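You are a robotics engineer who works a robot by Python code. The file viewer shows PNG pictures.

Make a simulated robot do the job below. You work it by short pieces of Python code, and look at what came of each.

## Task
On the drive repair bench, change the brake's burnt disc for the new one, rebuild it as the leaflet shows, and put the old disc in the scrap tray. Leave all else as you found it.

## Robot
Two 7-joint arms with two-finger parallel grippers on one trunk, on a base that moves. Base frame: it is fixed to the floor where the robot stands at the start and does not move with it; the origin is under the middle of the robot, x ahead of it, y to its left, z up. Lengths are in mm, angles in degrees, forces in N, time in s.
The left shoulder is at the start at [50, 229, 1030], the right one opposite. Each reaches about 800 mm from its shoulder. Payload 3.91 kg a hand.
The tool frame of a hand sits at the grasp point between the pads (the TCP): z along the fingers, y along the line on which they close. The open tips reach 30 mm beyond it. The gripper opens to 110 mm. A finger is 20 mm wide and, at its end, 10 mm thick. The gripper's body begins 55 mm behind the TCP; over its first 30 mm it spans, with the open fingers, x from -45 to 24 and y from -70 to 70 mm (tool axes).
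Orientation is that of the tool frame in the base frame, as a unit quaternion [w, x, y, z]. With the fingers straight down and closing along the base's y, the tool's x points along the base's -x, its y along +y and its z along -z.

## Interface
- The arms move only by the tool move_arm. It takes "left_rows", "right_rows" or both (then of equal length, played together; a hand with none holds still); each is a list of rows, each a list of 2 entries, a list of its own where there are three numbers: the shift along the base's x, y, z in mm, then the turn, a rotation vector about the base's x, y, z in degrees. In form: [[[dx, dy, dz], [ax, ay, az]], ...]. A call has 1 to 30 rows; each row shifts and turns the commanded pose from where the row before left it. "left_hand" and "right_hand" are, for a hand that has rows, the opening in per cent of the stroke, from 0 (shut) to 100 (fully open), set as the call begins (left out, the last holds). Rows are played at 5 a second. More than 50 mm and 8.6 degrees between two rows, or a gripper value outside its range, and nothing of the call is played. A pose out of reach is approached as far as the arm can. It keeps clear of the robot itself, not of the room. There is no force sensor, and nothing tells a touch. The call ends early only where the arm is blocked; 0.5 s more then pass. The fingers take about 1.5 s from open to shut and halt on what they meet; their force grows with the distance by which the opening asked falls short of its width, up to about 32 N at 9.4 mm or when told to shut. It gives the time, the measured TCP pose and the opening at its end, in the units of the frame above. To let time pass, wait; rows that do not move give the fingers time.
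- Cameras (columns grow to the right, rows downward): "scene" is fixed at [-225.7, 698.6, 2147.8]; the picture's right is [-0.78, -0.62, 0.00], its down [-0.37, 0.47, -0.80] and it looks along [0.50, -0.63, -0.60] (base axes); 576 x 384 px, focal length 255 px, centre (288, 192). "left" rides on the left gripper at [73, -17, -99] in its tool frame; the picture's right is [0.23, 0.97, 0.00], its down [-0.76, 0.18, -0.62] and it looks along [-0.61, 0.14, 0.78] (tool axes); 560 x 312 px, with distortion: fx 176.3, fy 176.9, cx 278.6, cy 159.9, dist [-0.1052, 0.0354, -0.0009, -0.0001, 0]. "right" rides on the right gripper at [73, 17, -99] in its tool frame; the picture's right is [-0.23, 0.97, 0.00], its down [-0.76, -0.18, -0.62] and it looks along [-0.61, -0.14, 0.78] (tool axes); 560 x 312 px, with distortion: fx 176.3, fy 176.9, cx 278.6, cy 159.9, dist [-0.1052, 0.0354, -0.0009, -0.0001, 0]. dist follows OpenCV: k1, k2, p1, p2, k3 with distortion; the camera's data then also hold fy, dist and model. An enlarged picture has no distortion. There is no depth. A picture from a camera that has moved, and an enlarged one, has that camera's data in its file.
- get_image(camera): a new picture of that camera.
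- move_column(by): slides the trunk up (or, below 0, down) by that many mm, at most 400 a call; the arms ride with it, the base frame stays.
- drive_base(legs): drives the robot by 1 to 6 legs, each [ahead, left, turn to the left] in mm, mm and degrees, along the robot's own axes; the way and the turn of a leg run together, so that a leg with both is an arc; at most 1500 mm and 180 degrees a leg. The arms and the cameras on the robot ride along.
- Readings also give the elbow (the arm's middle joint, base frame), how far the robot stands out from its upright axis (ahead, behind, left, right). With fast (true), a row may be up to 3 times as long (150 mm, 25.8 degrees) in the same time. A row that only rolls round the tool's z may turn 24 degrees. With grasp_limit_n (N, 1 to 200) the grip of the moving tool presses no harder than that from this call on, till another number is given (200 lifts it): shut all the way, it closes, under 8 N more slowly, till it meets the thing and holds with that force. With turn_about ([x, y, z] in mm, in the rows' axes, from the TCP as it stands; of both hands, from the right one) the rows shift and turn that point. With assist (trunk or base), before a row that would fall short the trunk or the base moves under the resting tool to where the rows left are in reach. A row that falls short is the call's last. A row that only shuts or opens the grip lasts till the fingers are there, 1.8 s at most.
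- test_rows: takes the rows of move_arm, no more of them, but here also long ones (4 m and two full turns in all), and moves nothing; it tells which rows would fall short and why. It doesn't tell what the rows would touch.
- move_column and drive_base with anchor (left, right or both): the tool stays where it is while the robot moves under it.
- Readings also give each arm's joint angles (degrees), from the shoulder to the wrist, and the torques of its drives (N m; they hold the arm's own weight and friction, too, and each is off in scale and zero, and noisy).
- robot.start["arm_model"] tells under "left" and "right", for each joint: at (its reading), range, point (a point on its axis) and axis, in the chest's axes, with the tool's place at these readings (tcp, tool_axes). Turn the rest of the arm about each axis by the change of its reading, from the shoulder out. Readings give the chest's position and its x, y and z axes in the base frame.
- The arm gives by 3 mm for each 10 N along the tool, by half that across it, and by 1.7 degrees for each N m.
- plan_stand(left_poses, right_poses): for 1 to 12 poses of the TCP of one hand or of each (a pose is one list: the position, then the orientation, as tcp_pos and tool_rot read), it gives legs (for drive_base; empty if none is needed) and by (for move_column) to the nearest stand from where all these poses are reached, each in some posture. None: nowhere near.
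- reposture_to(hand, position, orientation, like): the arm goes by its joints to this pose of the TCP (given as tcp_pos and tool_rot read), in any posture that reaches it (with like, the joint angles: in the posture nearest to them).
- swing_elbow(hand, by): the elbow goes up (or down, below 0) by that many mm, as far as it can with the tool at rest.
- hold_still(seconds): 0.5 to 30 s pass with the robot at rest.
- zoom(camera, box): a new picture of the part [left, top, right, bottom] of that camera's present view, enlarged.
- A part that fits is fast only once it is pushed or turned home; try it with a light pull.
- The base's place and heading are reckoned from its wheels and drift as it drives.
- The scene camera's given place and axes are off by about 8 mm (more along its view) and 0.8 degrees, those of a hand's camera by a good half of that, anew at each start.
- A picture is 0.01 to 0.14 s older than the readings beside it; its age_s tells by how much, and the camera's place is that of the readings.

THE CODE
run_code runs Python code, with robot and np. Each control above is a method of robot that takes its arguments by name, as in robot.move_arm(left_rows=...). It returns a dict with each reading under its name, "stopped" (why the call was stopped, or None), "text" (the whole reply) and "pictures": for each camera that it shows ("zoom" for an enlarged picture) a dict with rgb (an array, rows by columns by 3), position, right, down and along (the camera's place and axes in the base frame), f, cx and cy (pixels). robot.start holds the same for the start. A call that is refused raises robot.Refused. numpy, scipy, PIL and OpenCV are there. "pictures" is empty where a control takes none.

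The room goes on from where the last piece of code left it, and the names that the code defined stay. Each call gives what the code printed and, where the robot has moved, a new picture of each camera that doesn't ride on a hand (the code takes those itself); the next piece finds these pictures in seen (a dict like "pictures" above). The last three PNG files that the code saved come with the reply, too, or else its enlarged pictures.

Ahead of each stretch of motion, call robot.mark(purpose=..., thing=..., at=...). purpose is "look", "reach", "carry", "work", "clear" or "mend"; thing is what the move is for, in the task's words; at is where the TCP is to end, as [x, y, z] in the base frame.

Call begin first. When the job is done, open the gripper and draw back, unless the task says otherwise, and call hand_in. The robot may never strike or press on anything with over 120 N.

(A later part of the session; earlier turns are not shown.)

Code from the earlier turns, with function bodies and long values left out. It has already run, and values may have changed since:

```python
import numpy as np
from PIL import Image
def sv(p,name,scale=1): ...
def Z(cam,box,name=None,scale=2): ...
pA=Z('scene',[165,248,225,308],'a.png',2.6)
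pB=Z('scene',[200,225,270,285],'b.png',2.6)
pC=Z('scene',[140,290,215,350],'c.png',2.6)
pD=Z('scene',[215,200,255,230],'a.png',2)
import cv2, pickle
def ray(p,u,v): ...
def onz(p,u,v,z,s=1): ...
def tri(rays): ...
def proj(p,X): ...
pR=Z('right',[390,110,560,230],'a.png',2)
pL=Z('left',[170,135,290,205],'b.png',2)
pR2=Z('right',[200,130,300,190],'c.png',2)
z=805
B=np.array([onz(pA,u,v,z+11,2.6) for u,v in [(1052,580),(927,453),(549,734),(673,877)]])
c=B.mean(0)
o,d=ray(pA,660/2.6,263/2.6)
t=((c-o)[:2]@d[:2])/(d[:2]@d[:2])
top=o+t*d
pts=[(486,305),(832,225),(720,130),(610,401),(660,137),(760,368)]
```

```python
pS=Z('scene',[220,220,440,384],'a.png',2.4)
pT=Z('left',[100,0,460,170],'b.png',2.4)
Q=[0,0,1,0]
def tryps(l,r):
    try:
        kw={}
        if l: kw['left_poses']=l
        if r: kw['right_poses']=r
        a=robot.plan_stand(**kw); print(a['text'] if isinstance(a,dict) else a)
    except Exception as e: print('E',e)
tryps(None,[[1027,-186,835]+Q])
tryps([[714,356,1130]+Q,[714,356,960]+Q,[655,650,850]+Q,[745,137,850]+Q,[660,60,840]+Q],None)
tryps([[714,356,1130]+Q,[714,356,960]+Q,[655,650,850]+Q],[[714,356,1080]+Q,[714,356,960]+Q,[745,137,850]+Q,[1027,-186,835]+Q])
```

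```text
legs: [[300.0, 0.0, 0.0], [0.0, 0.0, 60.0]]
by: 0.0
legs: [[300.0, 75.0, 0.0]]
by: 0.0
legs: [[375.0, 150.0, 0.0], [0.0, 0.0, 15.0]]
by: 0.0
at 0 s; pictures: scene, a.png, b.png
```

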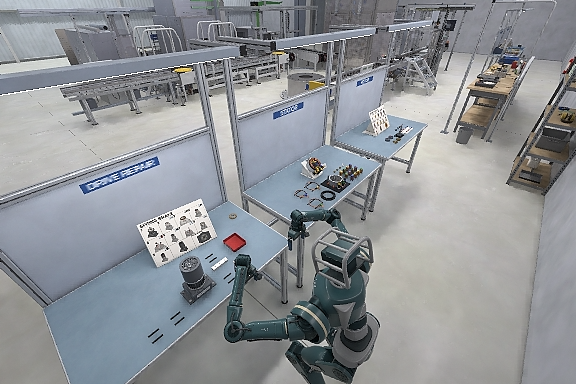

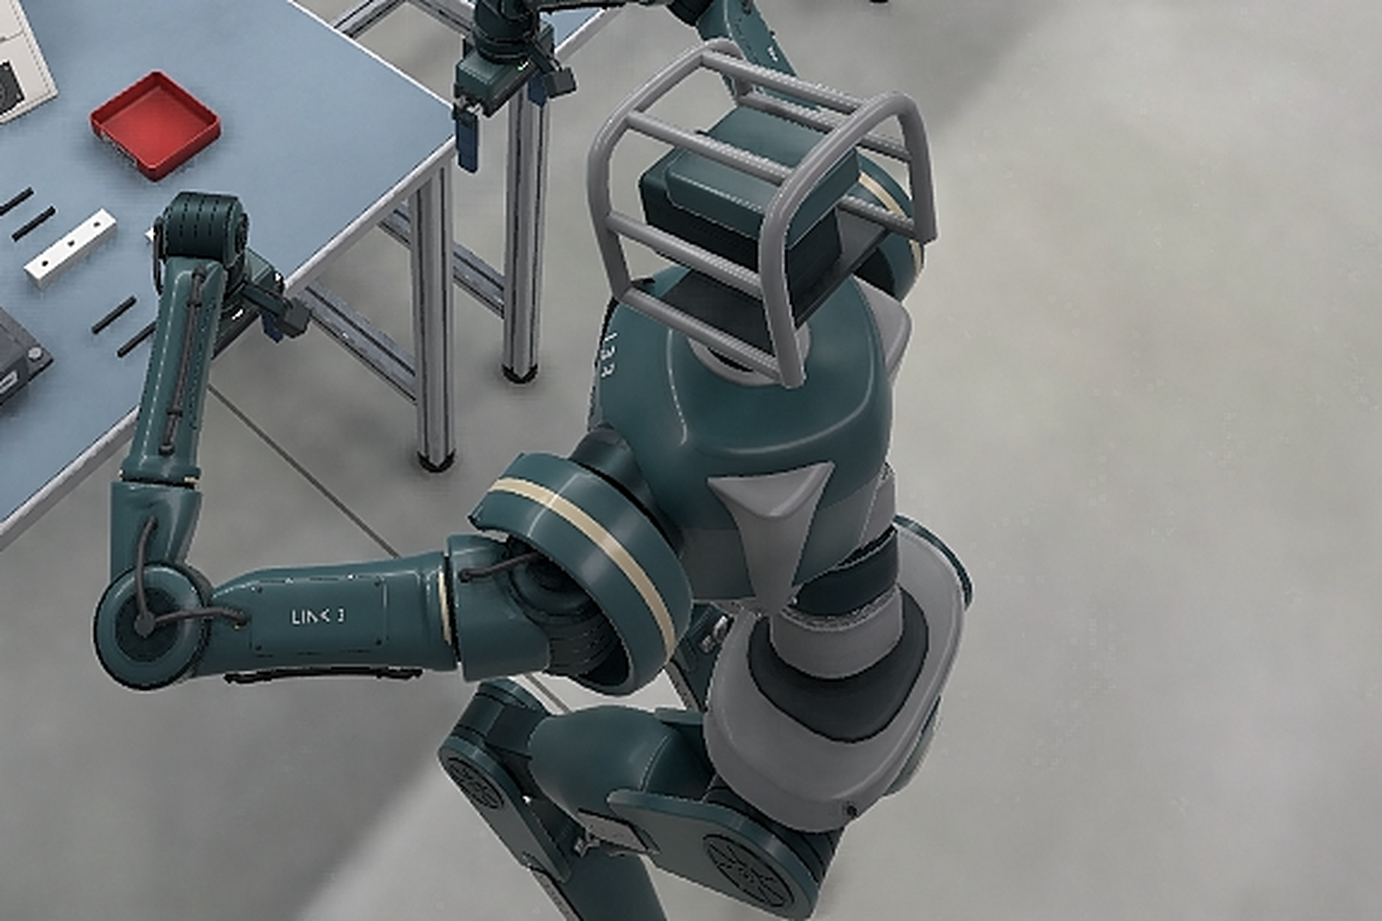

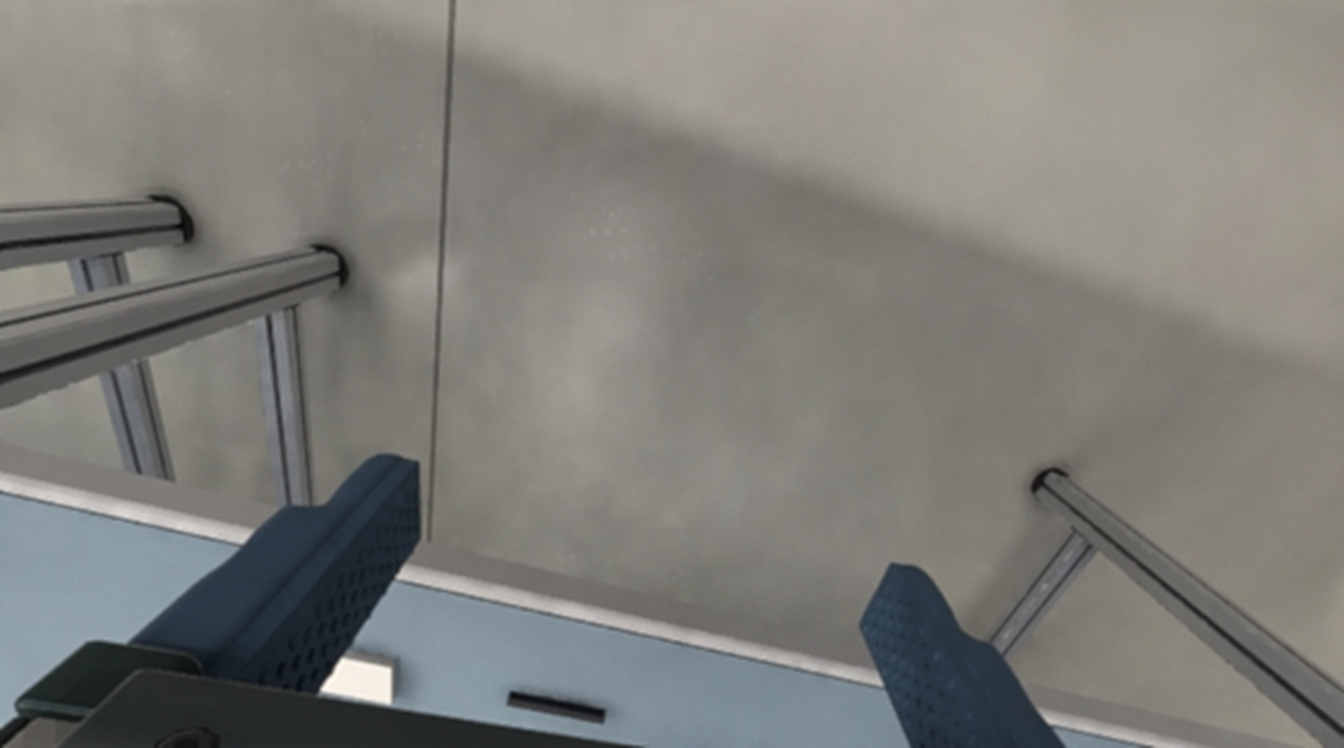

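```python
from scipy.spatial.transform import Rotation as Rot
from scipy.optimize import least_squares
AM=robot.start['arm_model']
def fk(h,q,full=False):
    m=AM[h];R=np.eye(3);t=np.zeros(3);pts=[]
    for i in range(7):
        a=np.array(m['axis'][i]);a=a/np.linalg.norm(a);p=np.array(m['point'][i])
        pts.append(R@p+t)
        Ri=Rot.from_rotvec(a*np.radians(q[i]-m['at'][i])).as_matrix()
        t=R@(p-Ri@p)+t;R=R@Ri
    out=(R@np.array(m['tcp'])+t, R@np.array(m['tool_axes']).T)
    return out+(pts,) if full else out
def Rz(a): return Rot.from_euler('z',a,degrees=True).as_matrix()
R0=np.diag([-1.,1,-1])
def ik(h,P,R,base,q0=None):
    x,y,th,z=base
    Pc=Rz(-th)@(np.array(P,float)-[x,y,z]);Rc=Rz(-th)@R
    m=AM[h];lo,hi=np.array(m['range']).T
    q0=np.clip(np.array(m['at'] if q0 is None else q0),lo+1,hi-1)
    def f(q):
        p,r=fk(h,q);return np.r_[p-Pc,200*Rot.from_matrix(r@Rc.T).as_rotvec(),0.002*(q-q0)]
    s=least_squares(f,q0,bounds=(lo,hi),max_nfev=60)
    return s.x,np.linalg.norm(s.fun[:6])
for h in AM:
    p=np.array(AM[h]['point']);print(np.linalg.norm(p[3]-p[1]),np.linalg.norm(p[5]-p[3]))
    for j4 in (2,20,40,60):
        q=np.array(AM[h]['at']);q[3]=j4;pts=fk(h,q,True)[2];print(j4,np.linalg.norm(pts[5]-pts[1]))
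T={'mot_hi':(714,356,1130),'mot':(714,356,975),'r3':(652,532,835),'r4':(658,650,835),'r2':(625,198,835),'r1':(832,173,835),'scr':(745,172,860),'spr':(660,60,840),'tray':(806,-8,845),'disc':(1027,-186,835)}
for base in [(340,200,0,1180),(350,150,10,1150),(375,150,15,1130),(340,280,0,1180)]:
    print(base)
    for h in ('left','right'):
        sh=Rz(base[2])@np.array(AM[h]['point'][1])+[base[0],base[1],base[3]]
        print(h,sh,{k:int(np.linalg.norm(np.array(v)+[0,0,190]-sh)) for k,v in T.items()})
```

```text
310.653086255392 300.74223181987594
2 610.6933494299965
20 607.7579435172676
40 586.9652191982175
60 548.3434277017072
310.6481128222092 300.70207847635504
2 610.6457670853191
20 607.718761809245
40 586.9365273446049
60 548.3261371242363
(340, 200, 0, 1180)
left [ 390.  429. 1180.] {'mot_hi': 360, 'mot': 332, 'r3': 321, 'r4': 380, 'r2': 364, 'r1': 533, 'scr': 457, 'spr': 481, 'tray': 620, 'disc': 898}
right [ 390.  -29. 1180.] {'mot_hi': 522, 'mot': 503, 'r3': 638, 'r4': 746, 'r2': 361, 'r1': 510, 'scr': 428, 'spr': 321, 'tray': 441, 'disc': 674}
(350, 150, 10, 1150)
left [ 359.47  384.2  1150.  ] {'mot_hi': 394, 'mot': 355, 'r3': 350, 'r4': 418, 'r2': 347, 'r1': 532, 'scr': 451, 'spr': 458, 'tray': 605, 'disc': 886}
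right [ 439.01  -66.84 1150.  ] {'mot_hi': 532, 'mot': 504, 'r3': 647, 'r4': 759, 'r2': 346, 'r1': 477, 'scr': 400, 'spr': 281, 'tray': 389, 'disc': 612}
(375, 150, 15, 1130)
left [ 364.03  384.14 1130.  ] {'mot_hi': 399, 'mot': 352, 'r3': 340, 'r4': 410, 'r2': 337, 'r1': 524, 'scr': 443, 'spr': 450, 'tray': 598, 'disc': 880}
right [ 482.57  -58.26 1130.  ] {'mot_hi': 511, 'mot': 475, 'r3': 623, 'r4': 737, 'r2': 311, 'r1': 431, 'scr': 358, 'spr': 235, 'tray': 340, 'disc': 568}
(340, 280, 0, 1180)
left [ 390.  509. 1180.] {'mot_hi': 384, 'mot': 358, 'r3': 305, 'r4': 340, 'r2': 419, 'r1': 576, 'scr': 506, 'spr': 544, 'tray': 679, 'disc': 955}
right [ 390.   51. 1180.] {'mot_hi': 466, 'mot': 445, 'r3': 569, 'r4': 674, 'r2': 317, 'r1': 484, 'scr': 396, 'spr': 309, 'tray': 444, 'disc': 697}
at 0 s; pictures: none, as the robot has not moved
```

```python
def ony(p,u,v,y,s=1):
    o,d=ray(p,u/s,v/s); return o+d*(y-o[1])/d[1]
for n,u,v,y in [('knee',472,778,170),('kneefront',442,745,160),('hip',748,868,190),('pelvis front',708,700,90),('pelvis front',720,650,50),('chest front',590,420,0),('chest front',590,420,60),('chestfront',605,320,0),('cage',590,170,100),('waist',772,620,30),('waistback',898,590,-30)]:
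    print(n,ony(pS,u,v,y,2.4))
for base in [(350,160,15,1150),(340,150,18,1130),(345,170,20,1130)]:
    print(base)
    for h in ('left','right'):
        sh=Rz(base[2])@np.array(AM[h]['point'][1])+[base[0],base[1],base[3]]
        print(h,sh,{k:int(np.linalg.norm(np.array(v)+[0,0,190]-sh)) for k,v in T.items()})
```

```text
knee [171.69 170.   334.98]
kneefront [223.42 160.   318.41]
hip [-138.21  190.    720.77]
pelvis front [-41.92  90.   706.46]
pelvis front [-29.87  50.   719.21]
chest front [161.8    0.   848.18]
chest front [128.52  60.   959.8 ]
chestfront [ 156.74    0.   1016.5 ]
cage [ 126.89  100.   1336.74]
waist [-63.67  30.   790.93]
waistback [-146.36  -30.    856.94]
(350, 160, 15, 1150)
left [ 339.03  394.14 1150.  ] {'mot_hi': 413, 'mot': 377, 'r3': 364, 'r4': 427, 'r2': 368, 'r1': 554, 'scr': 473, 'spr': 478, 'tray': 626, 'disc': 908}
right [ 457.57  -48.26 1150.  ] {'mot_hi': 508, 'mot': 478, 'r3': 624, 'r4': 737, 'r2': 322, 'r1': 452, 'scr': 375, 'spr': 259, 'tray': 369, 'disc': 599}
(340, 150, 18, 1130)
left [ 316.79  383.24 1130.  ] {'mot_hi': 441, 'mot': 399, 'r3': 381, 'r4': 445, 'r2': 374, 'r1': 566, 'scr': 484, 'spr': 481, 'tray': 633, 'disc': 916}
right [ 458.32  -52.34 1130.  ] {'mot_hi': 517, 'mot': 483, 'r3': 624, 'r4': 737, 'r2': 318, 'r1': 448, 'scr': 372, 'spr': 251, 'tray': 363, 'disc': 593}
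(345, 170, 20, 1130)
left [ 313.66  402.29 1130.  ] {'mot_hi': 445, 'mot': 404, 'r3': 377, 'r4': 436, 'r2': 386, 'r1': 576, 'scr': 495, 'spr': 497, 'tray': 647, 'disc': 930}
right [ 470.31  -28.09 1130.  ] {'mot_hi': 492, 'mot': 456, 'r3': 598, 'r4': 711, 'r2': 293, 'r1': 426, 'scr': 349, 'spr': 231, 'tray': 349, 'disc': 588}
at 0 s; pictures: none, as the robot has not moved
```

```python
def q2R(q): return Rot.from_quat([q[1],q[2],q[3],q[0]]).as_matrix()
def R2q(R):
    x,y,z,w=Rot.from_matrix(R).as_quat(); return [float(w),float(x),float(y),float(z)]
S=robot.start
r=robot.get_image(camera='left'); print(r.keys()); print(r['text'])
fl1=Z('left',[150,95,243,147]); fl2=Z('left',[310,125,403,177])
fr1=Z('right',[150,135,243,187]); fr2=Z('right',[325,105,418,157])
def grid(ps,name,s=1.5,nc=2):
    ims=[np.array(Image.fromarray((p['rgb'] if isinstance(p,dict) else p).astype(np.uint8)).resize((int(560*s),int(312*s)),Image.LANCZOS)) for p in ps]
    while len(ims)%nc: ims.append(ims[0]*0)
    Image.fromarray(np.vstack([np.hstack(ims[i:i+nc]) for i in range(0,len(ims),nc)])).save(name)
grid([fl1,fl2,fr1,fr2],'a.png')
for p in (fl1,fl2,fr1,fr2): print(p['f'],p['cx'],p['cy'])
```

```text
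dict_keys(['stopped', 'text', 'taken', 'pictures'])
taken
979.3 758.6 382.2
993.3 -177.6 208.0
988.6 760.4 148.7
968.6 -256.6 323.6
at 0 s; pictures: a.png
```

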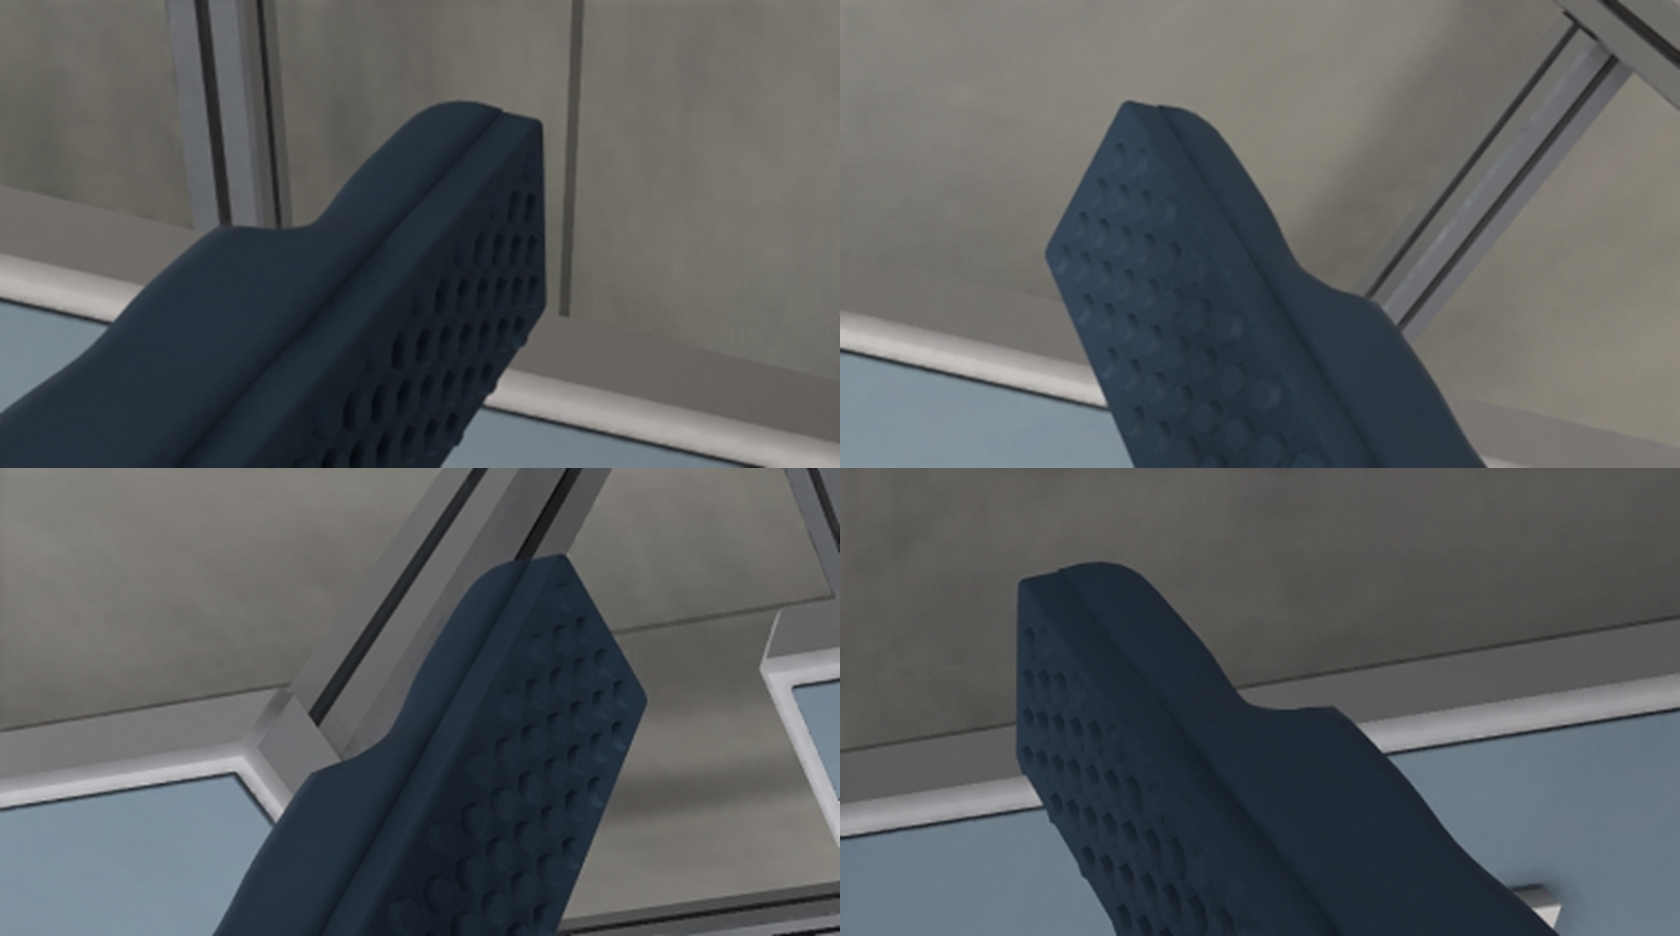

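```python
def camT(p,P,R):
    C=np.c_[p['right'],p['down'],p['along']]
    return R.T@(np.array(p['position'])-P), R.T@C
NOM={}
for h,p in (('left',fl1),('right',fr1)):
    P=np.array(S[h+'_tcp_pos']);R=q2R(S[h+'_tool_rot']);NOM[h]=camT(p,P,R);print(h,NOM[h][0]);print(np.round(NOM[h][1],4).tolist())
FO={'left':[(fl1,(542,121),(10,-1)),(fl1,(546,303),(-10,-1)),(fl2,(1127-840,100),(10,1)),(fl2,(1045-840,254),(-10,1))],
    'right':[(fr1,(565,554-468),(10,-1)),(fr1,(648,701-468),(-10,-1)),(fr2,(1019-840,581-468),(10,1)),(fr2,(1017-840,758-468),(-10,1))]}
for h in FO:
    P=np.array(S[h+'_tcp_pos']);R=q2R(S[h+'_tool_rot'])
    for p,(u,v),(x,sg) in FO[h]:
        o,d=ray(p,u/1.5,v/1.5);o=R.T@(o-P);d=R.T@d
        print(h,x,sg,o+d*(30-o[2])/d[2])
```

```text
left [ 74.7 -17.  -99.9]
[[0.2276, -0.7609, -0.6077], [0.9737, 0.1784, 0.1413], [0.0008, -0.6239, 0.7815]]
right [  74.1    18.9  -100.54]
[[-0.2286, -0.7611, -0.607], [0.9735, -0.1805, -0.1402], [-0.0028, -0.6229, 0.7823]]
left 10 -1 [ 12.54 -58.19  30.  ]
left -10 -1 [ -6.4  -58.16  30.  ]
left 10 1 [12.79 54.26 30.  ]
left -10 1 [-6.86 54.3  30.  ]
right 10 -1 [  4.57 -58.93  30.  ]
right -10 -1 [-15.74 -58.99  30.  ]
right 10 1 [ 4.64 58.29 30.  ]
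right -10 1 [-15.4   58.22  30.  ]
at 0 s; pictures: none, as the robot has not moved
```

```python
LOG=[]
def st(r,show=True):
    global S
    S=r;LOG.append({k:v for k,v in r.items() if k not in('pictures','text')})
    if show:
        print('t',r['time'],'stopped',r['stopped'],'base',r['robot x, y, heading'],'chest',r['chest position'])
        for h in ('left','right'):
            R=q2R(r[h+'_tool_rot']);print(' ',h,r[h+'_tcp_pos'],'rv',np.degrees(Rot.from_matrix(R@R0.T).as_rotvec()),'gap',r[h+'_finger_gap'],'q',r[h+'_joint angles'],'tq',r[h+'_joint torques'])
    return r
robot.mark(purpose='reach',thing='fan cowl of the brake',at=[793,458,1126])
r=st(robot.move_column(by=170))
r=st(robot.drive_base(legs=[[402,148,10]]))
print(r['text'])
gl=robot.get_image(camera='left')['pictures']['left'];gr=robot.get_image(camera='right')['pictures']['right']
sv(gl,'a.png',2);sv(gr,'b.png',2)
for h,p in (('left',gl),('right',gr)):
    print(camT(p,np.array(S[h+'_tcp_pos']),q2R(S[h+'_tool_rot'])))
```

```text
t 2.8 stopped None base [-0.6, 2.9, 0.2] chest [1.5, 0.5, 1203.5]
  left [443.2, 218.3, 1125.5] rv [0. 0. 0.] gap 110.2 q [83.9, 45.5, -60.9, 103.7, 91.6, -115.0, 57.5] tq [12.37, -2.08, 3.76, 0.06, 0.02, -0.04, -0.08]
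  right [390.7, -143.8, 1190.9] rv [-0.11  0.    0.  ] gap 110.1 q [98.0, 36.8, -65.8, 107.5, -73.9, 115.2, -104.3] tq [12.48, -0.63, 5.52, -1.41, -0.08, 0.04, 0.09]
t 10.0 stopped stopped in leg 1: the robot was blocked (the scanner: something stands in the base's way); the commanded pose is now the measured one base [376.9, 177.4, 9.7] chest [379.3, 179.0, 1202.8]
  left [775.2, 473.4, 1126.4] rv [ 0.   0.  10.1] gap 110.2 q [84.0, 45.5, -60.9, 103.7, 91.7, -115.1, 57.5] tq [12.61, -2.42, 3.76, -0.3, 0.0, -0.05, -0.07]
  right [787.4, 106.2, 1191.2] rv [0.   0.   9.98] gap 110.1 q [98.1, 36.8, -65.8, 107.4, -73.8, 115.3, -104.3] tq [12.36, -0.99, 5.62, -1.5, -0.08, 0.03, 0.11]
time: 10.0
left_tcp_pos: [775.2, 473.4, 1126.4]
left_tool_rot: [0.0, -0.088, 0.996, 0.0]
left_finger_gap: 110.2
left_joint angles: [84.0, 45.5, -60.9, 103.7, 91.7, -115.1, 57.5]
left_joint torques: [12.61, -2.42, 3.76, -0.3, 0.0, -0.05, -0.07]
left_elbow: [578.9, 656.6, 1191.2]
right_tcp_pos: [787.4, 106.2, 1191.2]
right_tool_rot: [0.0, -0.087, 0.996, 0.0]
right_finger_gap: 110.1
right_joint angles: [98.1, 36.8, -65.8, 107.4, -73.8, 115.3, -104.3]
right_joint torques: [12.36, -0.99, 5.62, -1.5, -0.08, 0.03, 0.11]
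right_elbow: [749.0, -162.0, 1248.8]
trunk travel left (down, up): [-423.0, 80.0]
robot x, y, heading: [376.9, 177.4, 9.7]
stands out: [489.0, 295.0, 510.0, 468.0]
chest position: [379.3, 179.0, 1202.8]
chest axes: [[0.9844, 0.1757, 0.0], [-0.1757, 0.9844, 0.0], [0.0, 0.0, 1.0]]
stopped in leg 1: the robot was blocked (the scanner: something stands in the base's way); the commanded pose is now the measured one
(array([ 73.71, -16.33, -98.8 ]), array([[ 0.23, -0.76, -0.61],
       [ 0.97,  0.18,  0.14],
       [ 0.  , -0.62,  0.78]]))
(array([ 73.69,  17.44, -97.9 ]), array([[-0.22, -0.76, -0.61],
       [ 0.97, -0.18, -0.14],
       [-0.  , -0.62,  0.78]]))
at 10 s; pictures: scene, a.png, b.png
```

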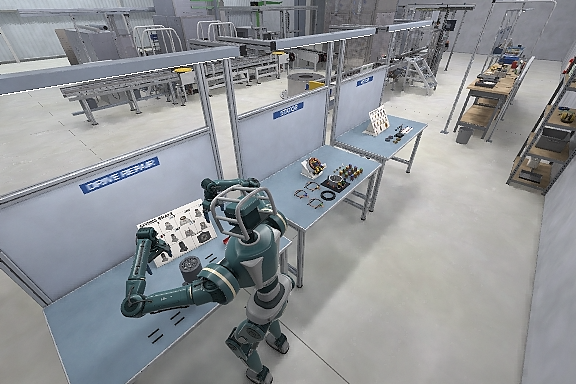

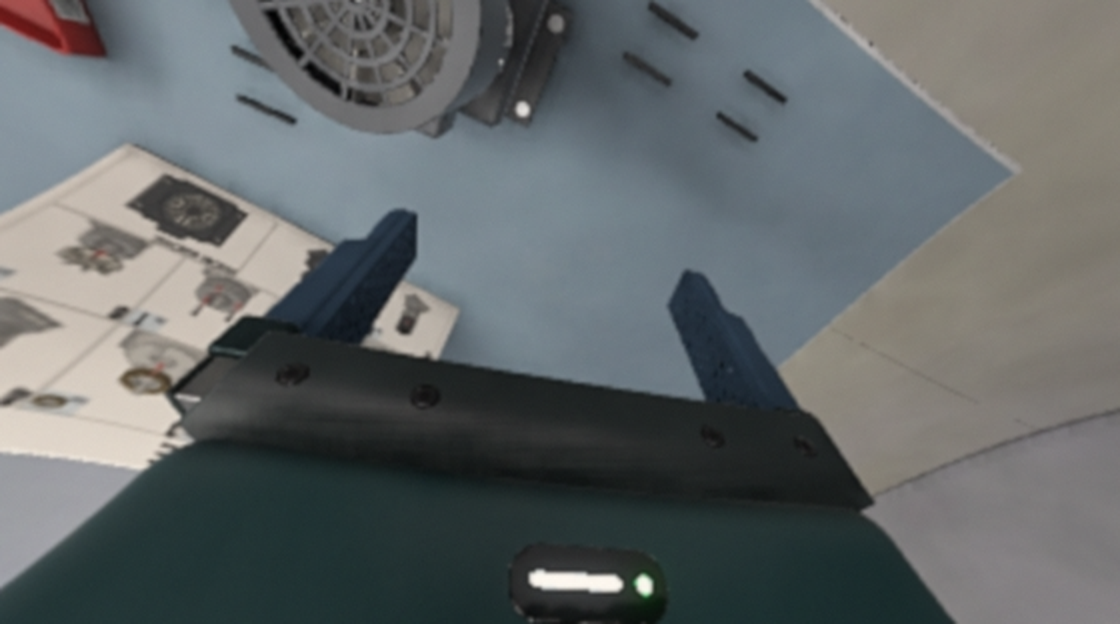

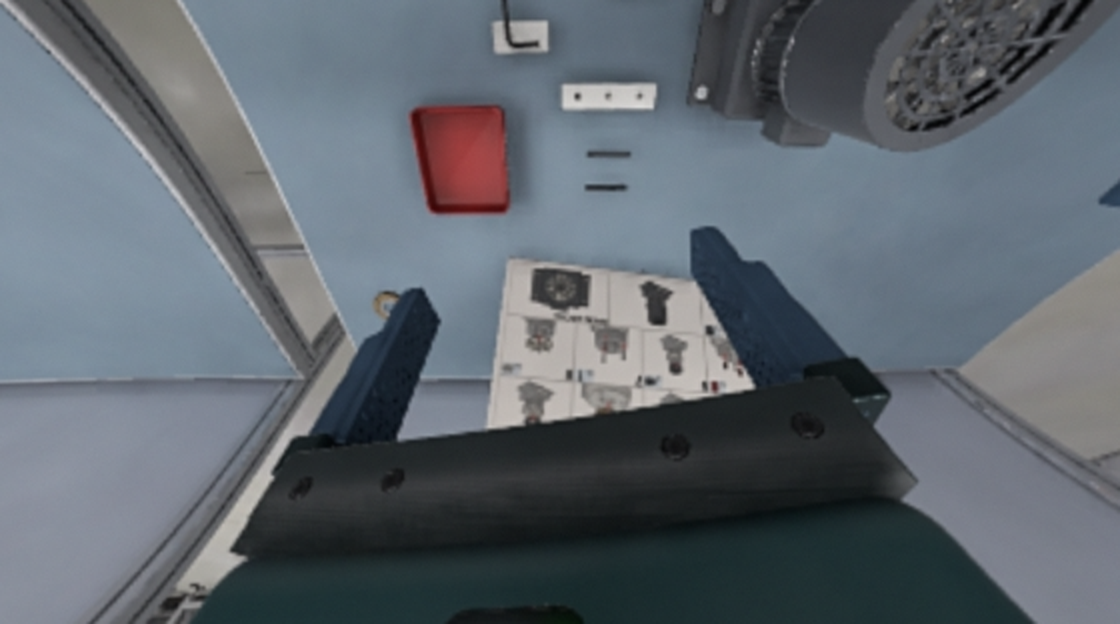

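```python
k1=Z('right',[215,0,308,52],'a.png',2.5)
l1=Z('right',[245,125,365,215],'b.png',2.5)
l2=Z('left',[0,100,170,230],'c.png',2.5)
```

```text
at 10 s; pictures: a.png, b.png, c.png
```

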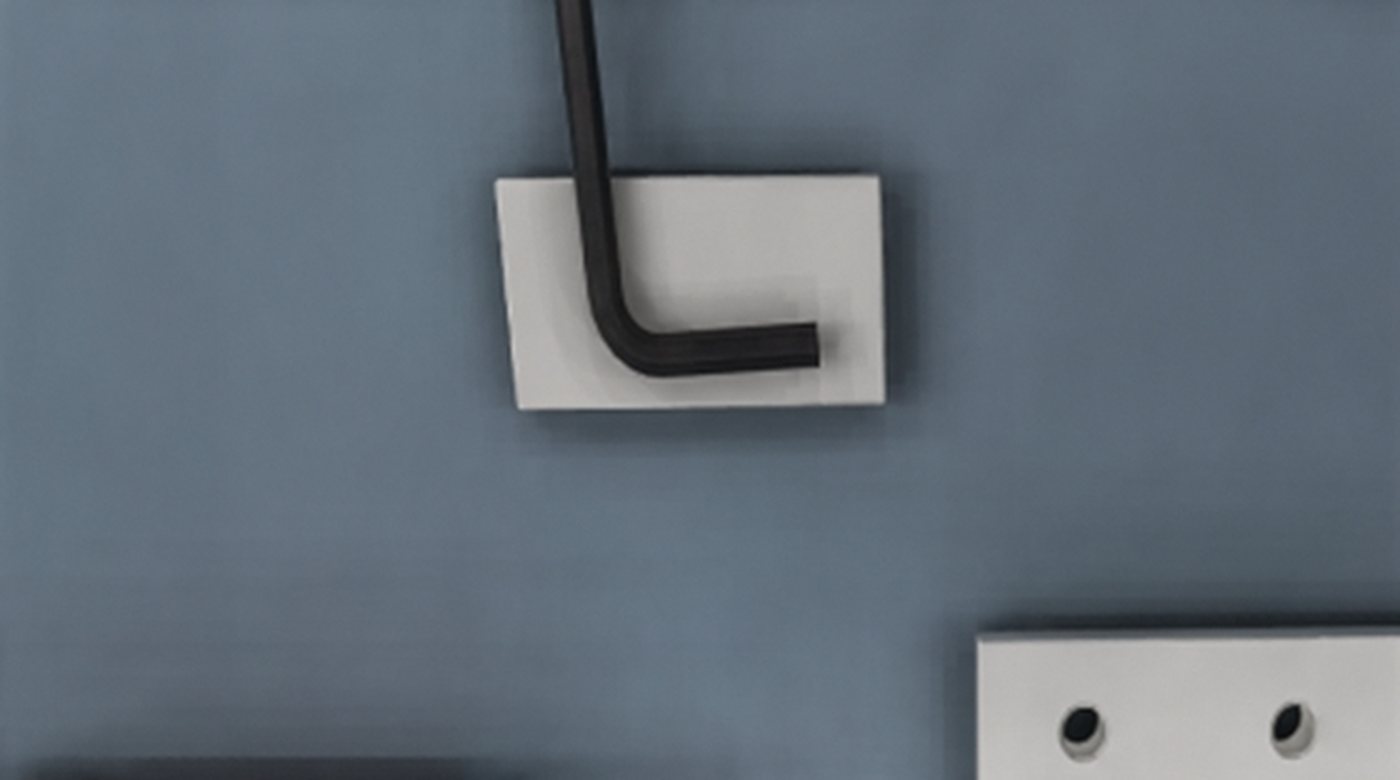

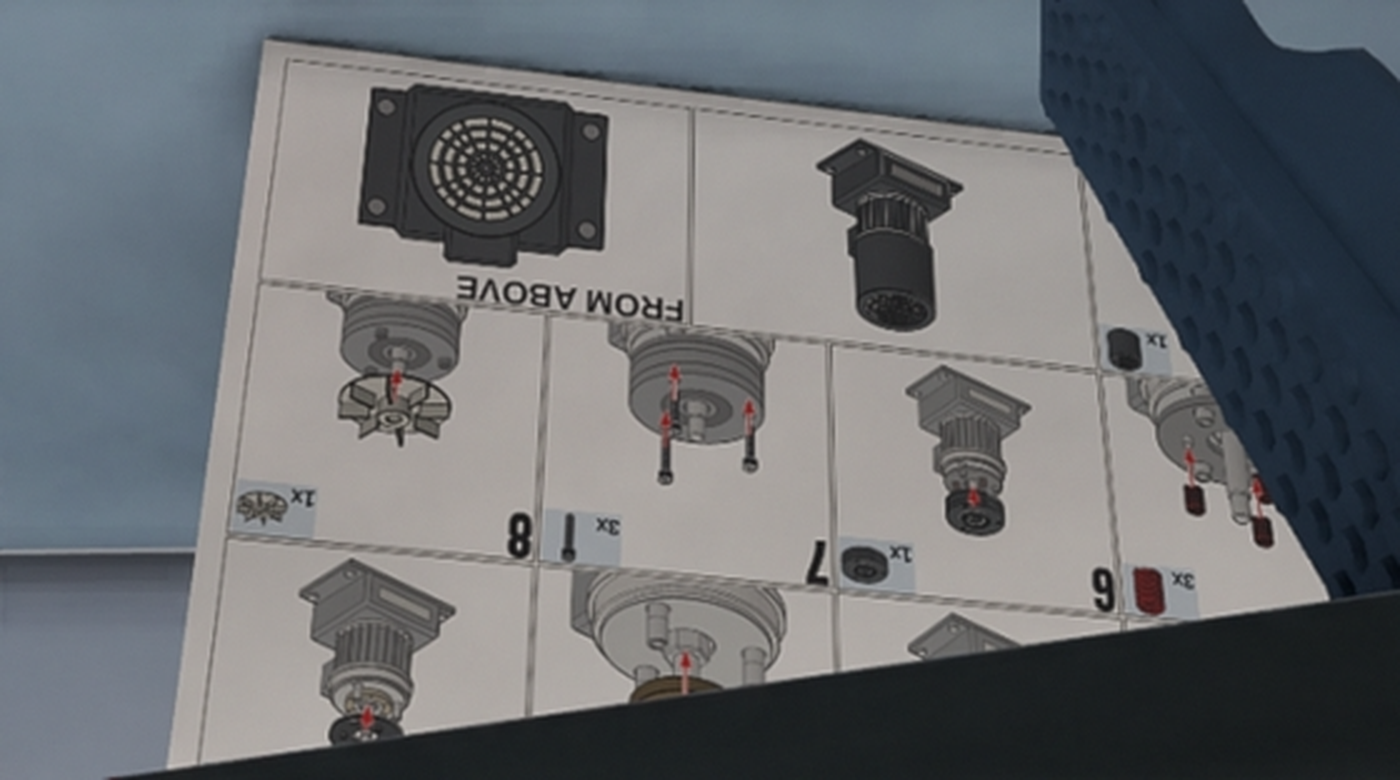

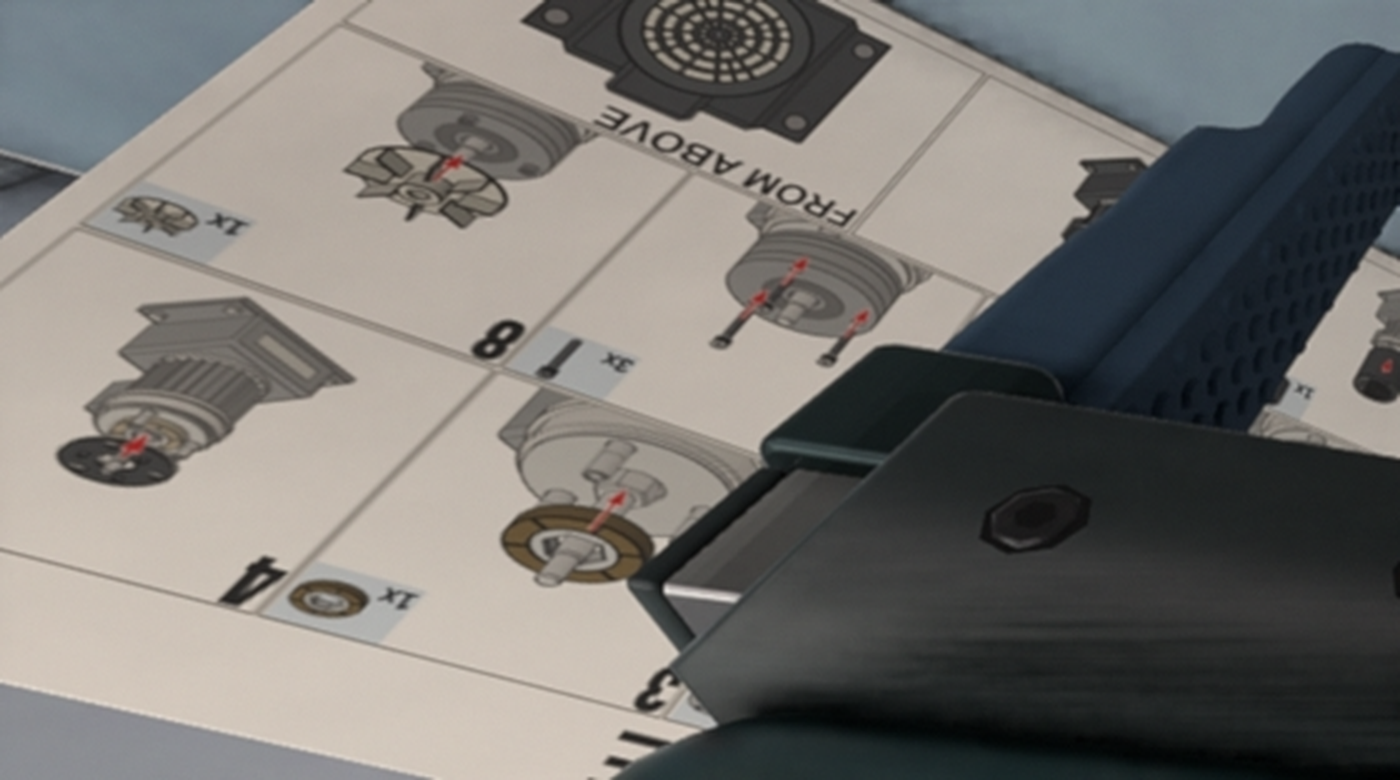

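```python
from scipy.spatial.transform import Slerp
from PIL import ImageDraw
CN={'left':(np.array([73.,-17,-99]),NOM['left'][1]),'right':(np.array([73.,17,-99]),NOM['right'][1])}
def orth(C):
    U,_,Vt=np.linalg.svd(C);return U@Vt
_Cl=orth(np.array([[0.2281,-0.7610,-0.6074],[0.9736,0.1790,0.1410],[0.0,-0.6235,0.7818]]))
CN['left']=(CN['left'][0],_Cl); CN['right']=(CN['right'][0],np.diag([1,-1,1])@_Cl@np.diag([-1,1,1]))
def meas(h): return np.array(S[h+'_tcp_pos'],float),q2R(S[h+'_tool_rot'])
CMD={h:meas(h) for h in ('left','right')}
STN={}   # station: (hand,index)-> pose
PIC={}
def station(h,p):
    key=(h,len(LOG))
    if key not in STN:
        P,R=meas(h);C=orth(np.c_[p['right'],p['down'],p['along']]);R2=C@CN[h][1].T
        Rm=orth(R+R2);P2=np.array(p['position'])-Rm@CN[h][0]
        STN[key]={'P':(P+P2)/2,'R':Rm,'P1':P,'P2':P2,'cmd':CMD[h],'gap':S[h+'_finger_gap']}
    return key
def shot(h,box=None,name=None):
    p=robot.get_image(camera=h)['pictures'][h] if box is None else Z(h,box)
    p=dict(p);p['h']=h;p['key']=station(h,p);p['t']=S['time']
    if name: PIC[name]=p
    return p
CAL={h:(CN[h][0].copy(),CN[h][1].copy()) for h in CN}
def cam(p):
    s=STN[p['key']];P,R=s.get('Pb',s['P']),s.get('Rb',s['R']);t,C=CAL[p['h']];W=R@C
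    q=dict(p);q['position']=P+R@t;q['right'],q['down'],q['along']=W.T;return q
def camtool(p):
    t,C=CAL[p['h']];q=dict(p);q['position']=t;q['right'],q['down'],q['along']=C.T;return q
def look(h,X,w=93,name=None,tool=False):
    g=shot(h);u,v=proj(camtool(g) if tool else cam(g),np.array(X,float))[0];hh=w*312/560
    l=np.clip(u-w/2,0,560-w);t=np.clip(v-hh/2,0,312-hh)
    return shot(h,[l,t,l+w,t+hh],name)
def show(p,fn,s=2.5,pts=None,tpts=None,gain=1,gam=1):
    a=np.clip(255*(p['rgb']*gain/255.)**gam,0,255).astype(np.uint8)
    im=Image.fromarray(a).resize((int(a.shape[1]*s),int(a.shape[0]*s)),Image.BICUBIC);d=ImageDraw.Draw(im)
    for P_,c,col in ((pts,cam,'red'),(tpts,camtool,'lime')):
        if P_ is not None:
            for u,v in proj(c(p) if 'h' in p else p,np.array(P_,float))*s: d.ellipse([u-1.5,v-1.5,u+1.5,v+1.5],fill=col)
    if fn: im.save(fn)
    return im
def circ(c,r,n=48): 
    a=np.linspace(0,2*np.pi,n,endpoint=False);return np.array(c,float)+np.c_[r*np.cos(a),r*np.sin(a),0*a]
show(shot('left',[110,0,300,106],'L1a'),'a.png')
show(shot('right',[335,0,560,125],'R1a'),'b.png')
show(shot('right',[270,20,370,105],'R1b'),'c.png')
shot('left',[300,0,410,75],'L1b');shot('right',[215,0,308,52],'R1c');shot('left',[0,0,160,90],'L1c')
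for k,v in STN.items(): print(k,v['P1'],v['P2'])
```

```text
('left', 2) [ 775.2  473.4 1126.4] [ 774.37  473.96 1126.19]
('right', 2) [ 787.4  106.2 1191.2] [ 786.7   106.64 1190.14]
at 10 s; pictures: a.png, b.png, c.png
```

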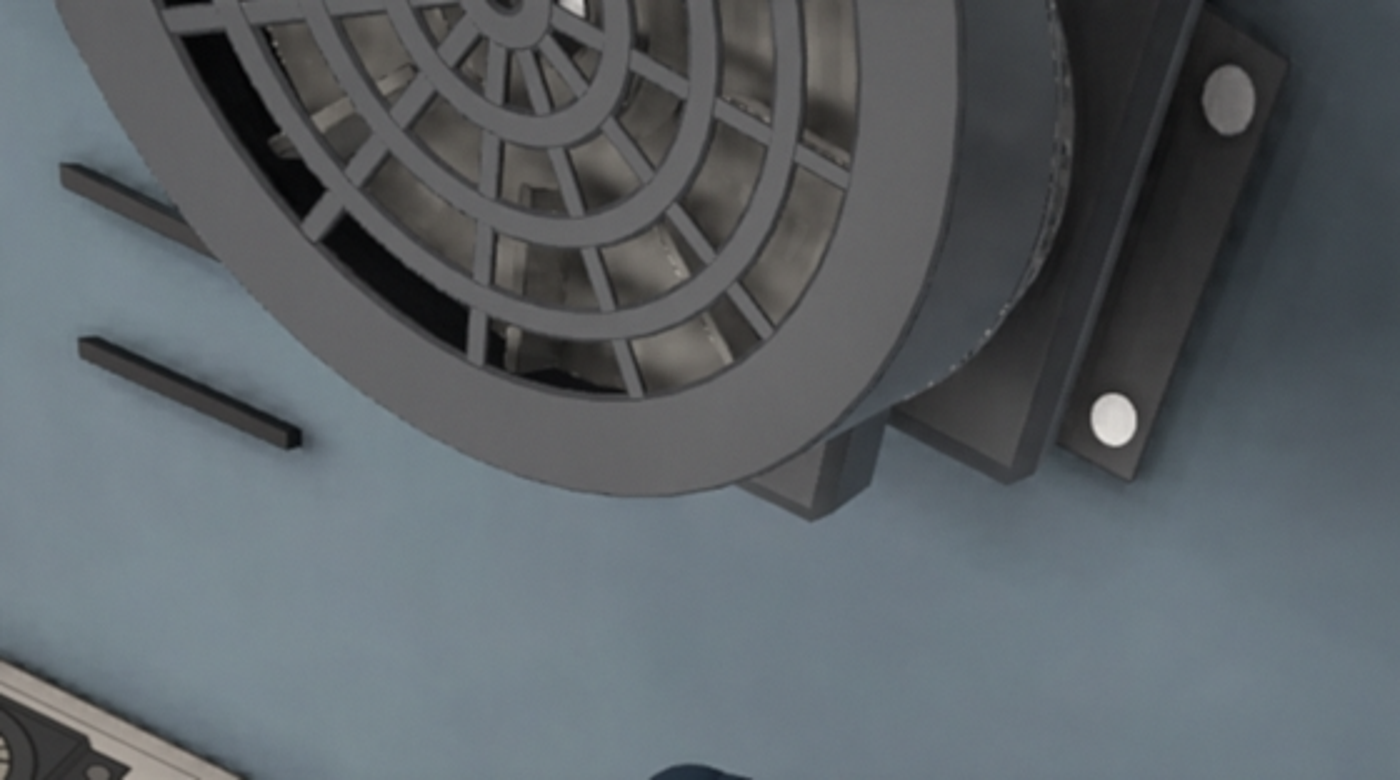

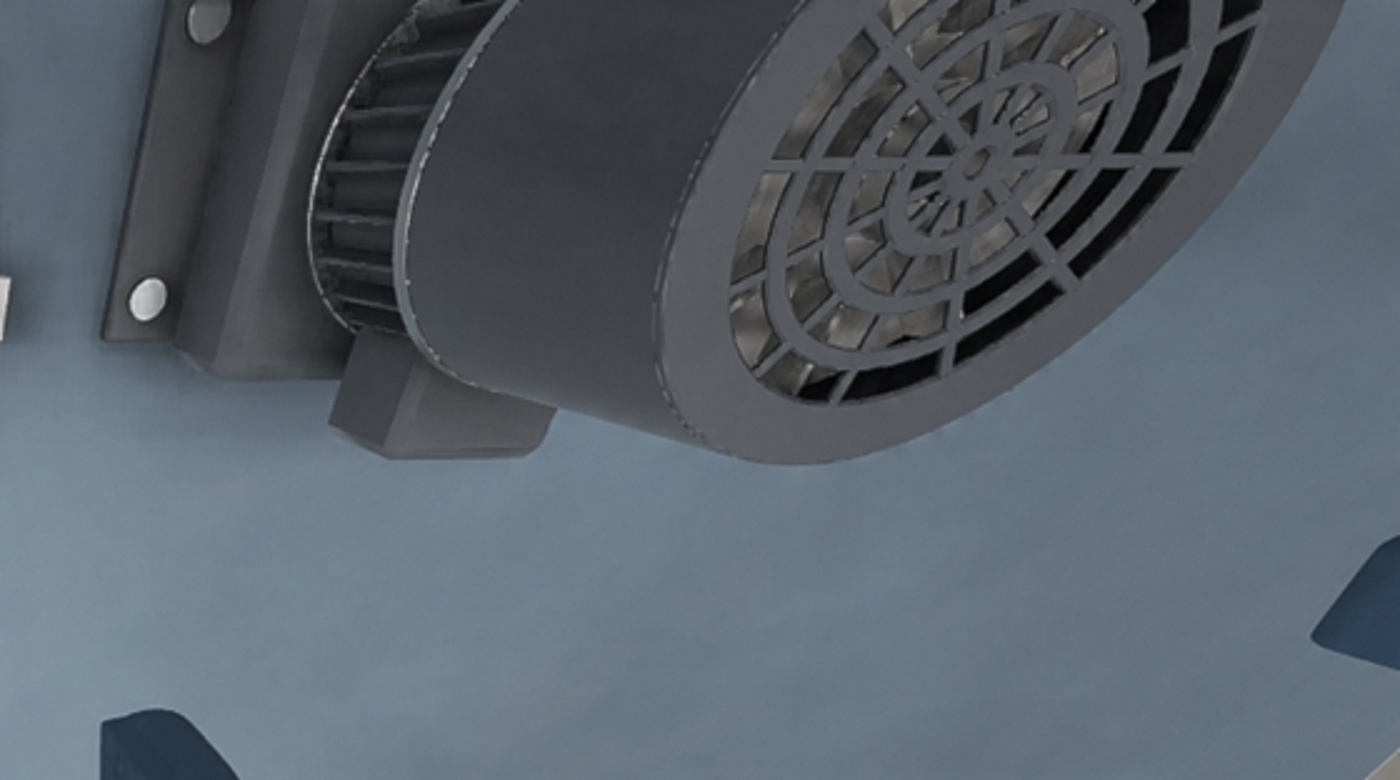

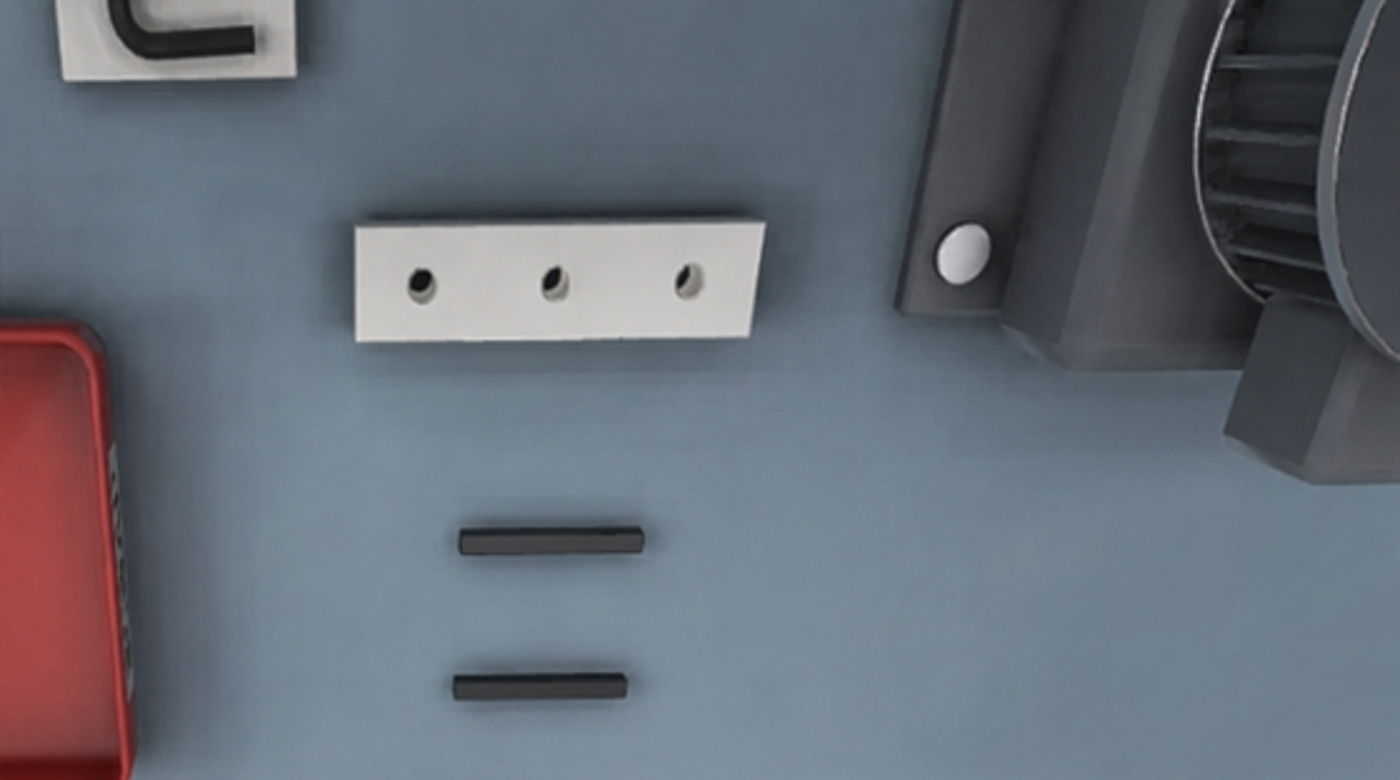

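```python
def nray(p,u,v):
    q=dict(p);q['position']=np.zeros(3);q['right'],q['down'],q['along']=np.eye(3)
    d=ray(q,u,v)[1];return d
FOBS=[]  # (hand, cam ray, xsign, ysign, gap)
for h in FO:
    for p,(u,v),(x,sg) in FO[h]: FOBS.append((h,nray(p,u/1.5,v/1.5),np.sign(x),sg,110.15))
OBS=[]   # (point name, station key, cam ray, sigma rad)
def ob(name,pic,pts,s=2.5,sig=0.6):
    p=PIC[pic] if isinstance(pic,str) else pic
    if isinstance(name,str): name=[name];pts=[pts]
    for n,(u,v) in zip(name,pts): OBS.append((n,p['key'],nray(p,u/s,v/s),sig/p['f']))
PT={};FP={'w':9.7,'d':0.7,'z':30.}
def BA(verbose=True,sp=0.5,sr=0.08):
    cnt={}
    for n,k,d,s in OBS: cnt.setdefault(n,set()).add(k)
    names=[n for n in cnt if len(cnt[n])>1]
    O=[o for o in OBS if o[0] in names];keys=sorted({o[1] for o in O})
    X0=[]
    for n in names:
        rs=[]
        for nn,k,d,s in O:
            if nn==n:
                t,C=CAL[k[0]];R=STN[k]['R'];rs.append((STN[k]['P']+R@t,R@C@d))
        X0.append(tri(rs)[0])
    ni={n:i for i,n in enumerate(names)};ki={k:i for i,k in enumerate(keys)};hi={'left':0,'right':1}
    oi=np.array([ni[o[0]] for o in O]);ok=np.array([ki[o[1]] for o in O]);oh=np.array([hi[o[1][0]] for o in O]);od=np.array([o[2] for o in O]);os_=np.array([o[3] for o in O])
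    P0=np.array([STN[k]['P'] for k in keys]);R0_=np.array([STN[k]['R'] for k in keys])
    t0=np.array([CN[h][0] for h in hi]);C0=np.array([CN[h][1] for h in hi]);nk=len(keys)
    def un(x):
        c=x[:12].reshape(2,6);s=x[15:15+6*nk].reshape(nk,6)
        return t0+c[:,:3],Rot.from_rotvec(np.radians(c[:,3:])).as_matrix()@C0,P0+s[:,:3],Rot.from_rotvec(np.radians(s[:,3:])).as_matrix()@R0_,x[15+6*nk:].reshape(-1,3),c,s
    def f(x):
        t,C,P,R,X,c,s=un(x)
        v=np.einsum('nji,nj->ni',R[ok],X[oi]-P[ok])-t[oh];v=np.einsum('nji,nj->ni',C[oh],v)
        e=(v[:,:2]/v[:,2:]-od[:,:2]/od[:,2:])/os_[:,None]
        ef=[]
        for h,d,xs,ys,g in FOBS:
            v=C[hi[h]].T@(np.array([xs*x[12],ys*(g/2+x[13]),x[14]])-t[hi[h]]);ef+=list((v[:2]/v[2]-d[:2]/d[2])/0.0012)
        return np.r_[e.ravel(),ef,(c/[3,3,3,.4,.4,.4]).ravel(),(s/[sp,sp,sp,sr,sr,sr]).ravel(),(x[12]-9.7)/.3,(x[13]-.7)/.7,(x[14]-30)/.4]
    x0=np.r_[np.zeros(12),9.7,.7,30,np.zeros(6*nk),np.ravel(X0)]
    so=least_squares(f,x0,loss='soft_l1',f_scale=2);t,C,P,R,X,c,s=un(so.x)
    sd=np.sqrt(np.diag(np.linalg.inv(so.jac.T@so.jac)))
    for h in hi: CAL[h]=(t[hi[h]],C[hi[h]])
    for k in keys: STN[k]['Pb']=P[ki[k]];STN[k]['Rb']=R[ki[k]]
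    for n in names: PT[n]=X[ni[n]]
    FP.update(w=so.x[12],d=so.x[13],z=so.x[14])
    if verbose:
        print('cal',c,'\nsd',sd[:15],'finger',so.x[12:15])
        for k in keys: print(k,s[ki[k]])
        e=so.fun[:2*len(O)].reshape(-1,2)
        for n in names: print(n,PT[n],'res',np.round(np.linalg.norm(e[oi==ni[n]],axis=1),1))
        print('fres',so.fun[2*len(O):2*len(O)+2*len(FOBS)])
ob('gc','L1a',(505,-3),sig=3);ob('gc','R1a',(978,161))
ob(['r1b+'],'L1a',[(288,438)],sig=1.5);ob(['r1b+'],'R1b',[(625,688)],sig=1.5)
ob(['r1b-'],'L1a',[(82,348)],sig=1.5);ob(['r1b-'],'R1b',[(455,690)],sig=1.5)
ob(['r1a-'],'L1a',[(65,175)],sig=1.5);ob(['r1a-'],'R1b',[(461,544)],sig=1.5)
ob(['bolt3','bolt4'],'L1a',[(1114,419),(1229,99)]);ob(['bolt2'],'R1b',[(964,254)])
ob(['hb1','hb2','hb3','hb4','h3','h2','h1'],'R1b',[(356,227),(356,342),(750,337),(766,222),(422,286),(556,284),(689,281)])
BA()
for u,v in [(640,495),(955,120),(130,150),(330,372),(880,370)]:
    X=onz(cam(PIC['L1a']),u,v,PT['gc'][2],2.5);print(X,np.linalg.norm(X-PT['gc']))
```

```text
cal [[-2.16  2.42 -0.82  0.12  0.24  0.1 ]
 [ 3.76  1.88  4.84 -0.02 -0.37  0.2 ]] 
sd [1.   1.04 1.37 0.32 0.32 0.18 0.99 0.89 1.3  0.27 0.29 0.16 0.12 0.54 0.4 ] finger [ 9.63  0.92 29.95]
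('left', 2) [-0.27 -0.01 -0.04  0.    0.02 -0.02]
('right', 2) [ 0.27  0.01  0.04  0.   -0.03 -0.02]
gc [ 722.35  359.18 1031.89] res [0.5 0.2]
r1b+ [872.67 198.79 806.05] res [0.1 0.1]
r1b- [870.66 143.74 805.74] res [0.3 0.3]
r1a- [826.54 145.77 805.46] res [0.2 0.2]
fres [ 0.13 -0.74 -0.06  1.42 -0.43  0.39  0.33 -0.67 -0.21  0.55  0.13 -0.65 -0.19 -0.19  0.3  -0.  ]
[ 771.44  379.43 1031.89] 53.093733365245704
[ 712.46  411.28 1031.89] 53.025461934633014
[ 756.4   315.83 1031.89] 55.127486244898535
[ 772.58  338.1  1031.89] 54.46847049735351
[ 742.2   408.49 1031.89] 53.155732821299026
at 10 s; pictures: none, as the robot has not moved
```

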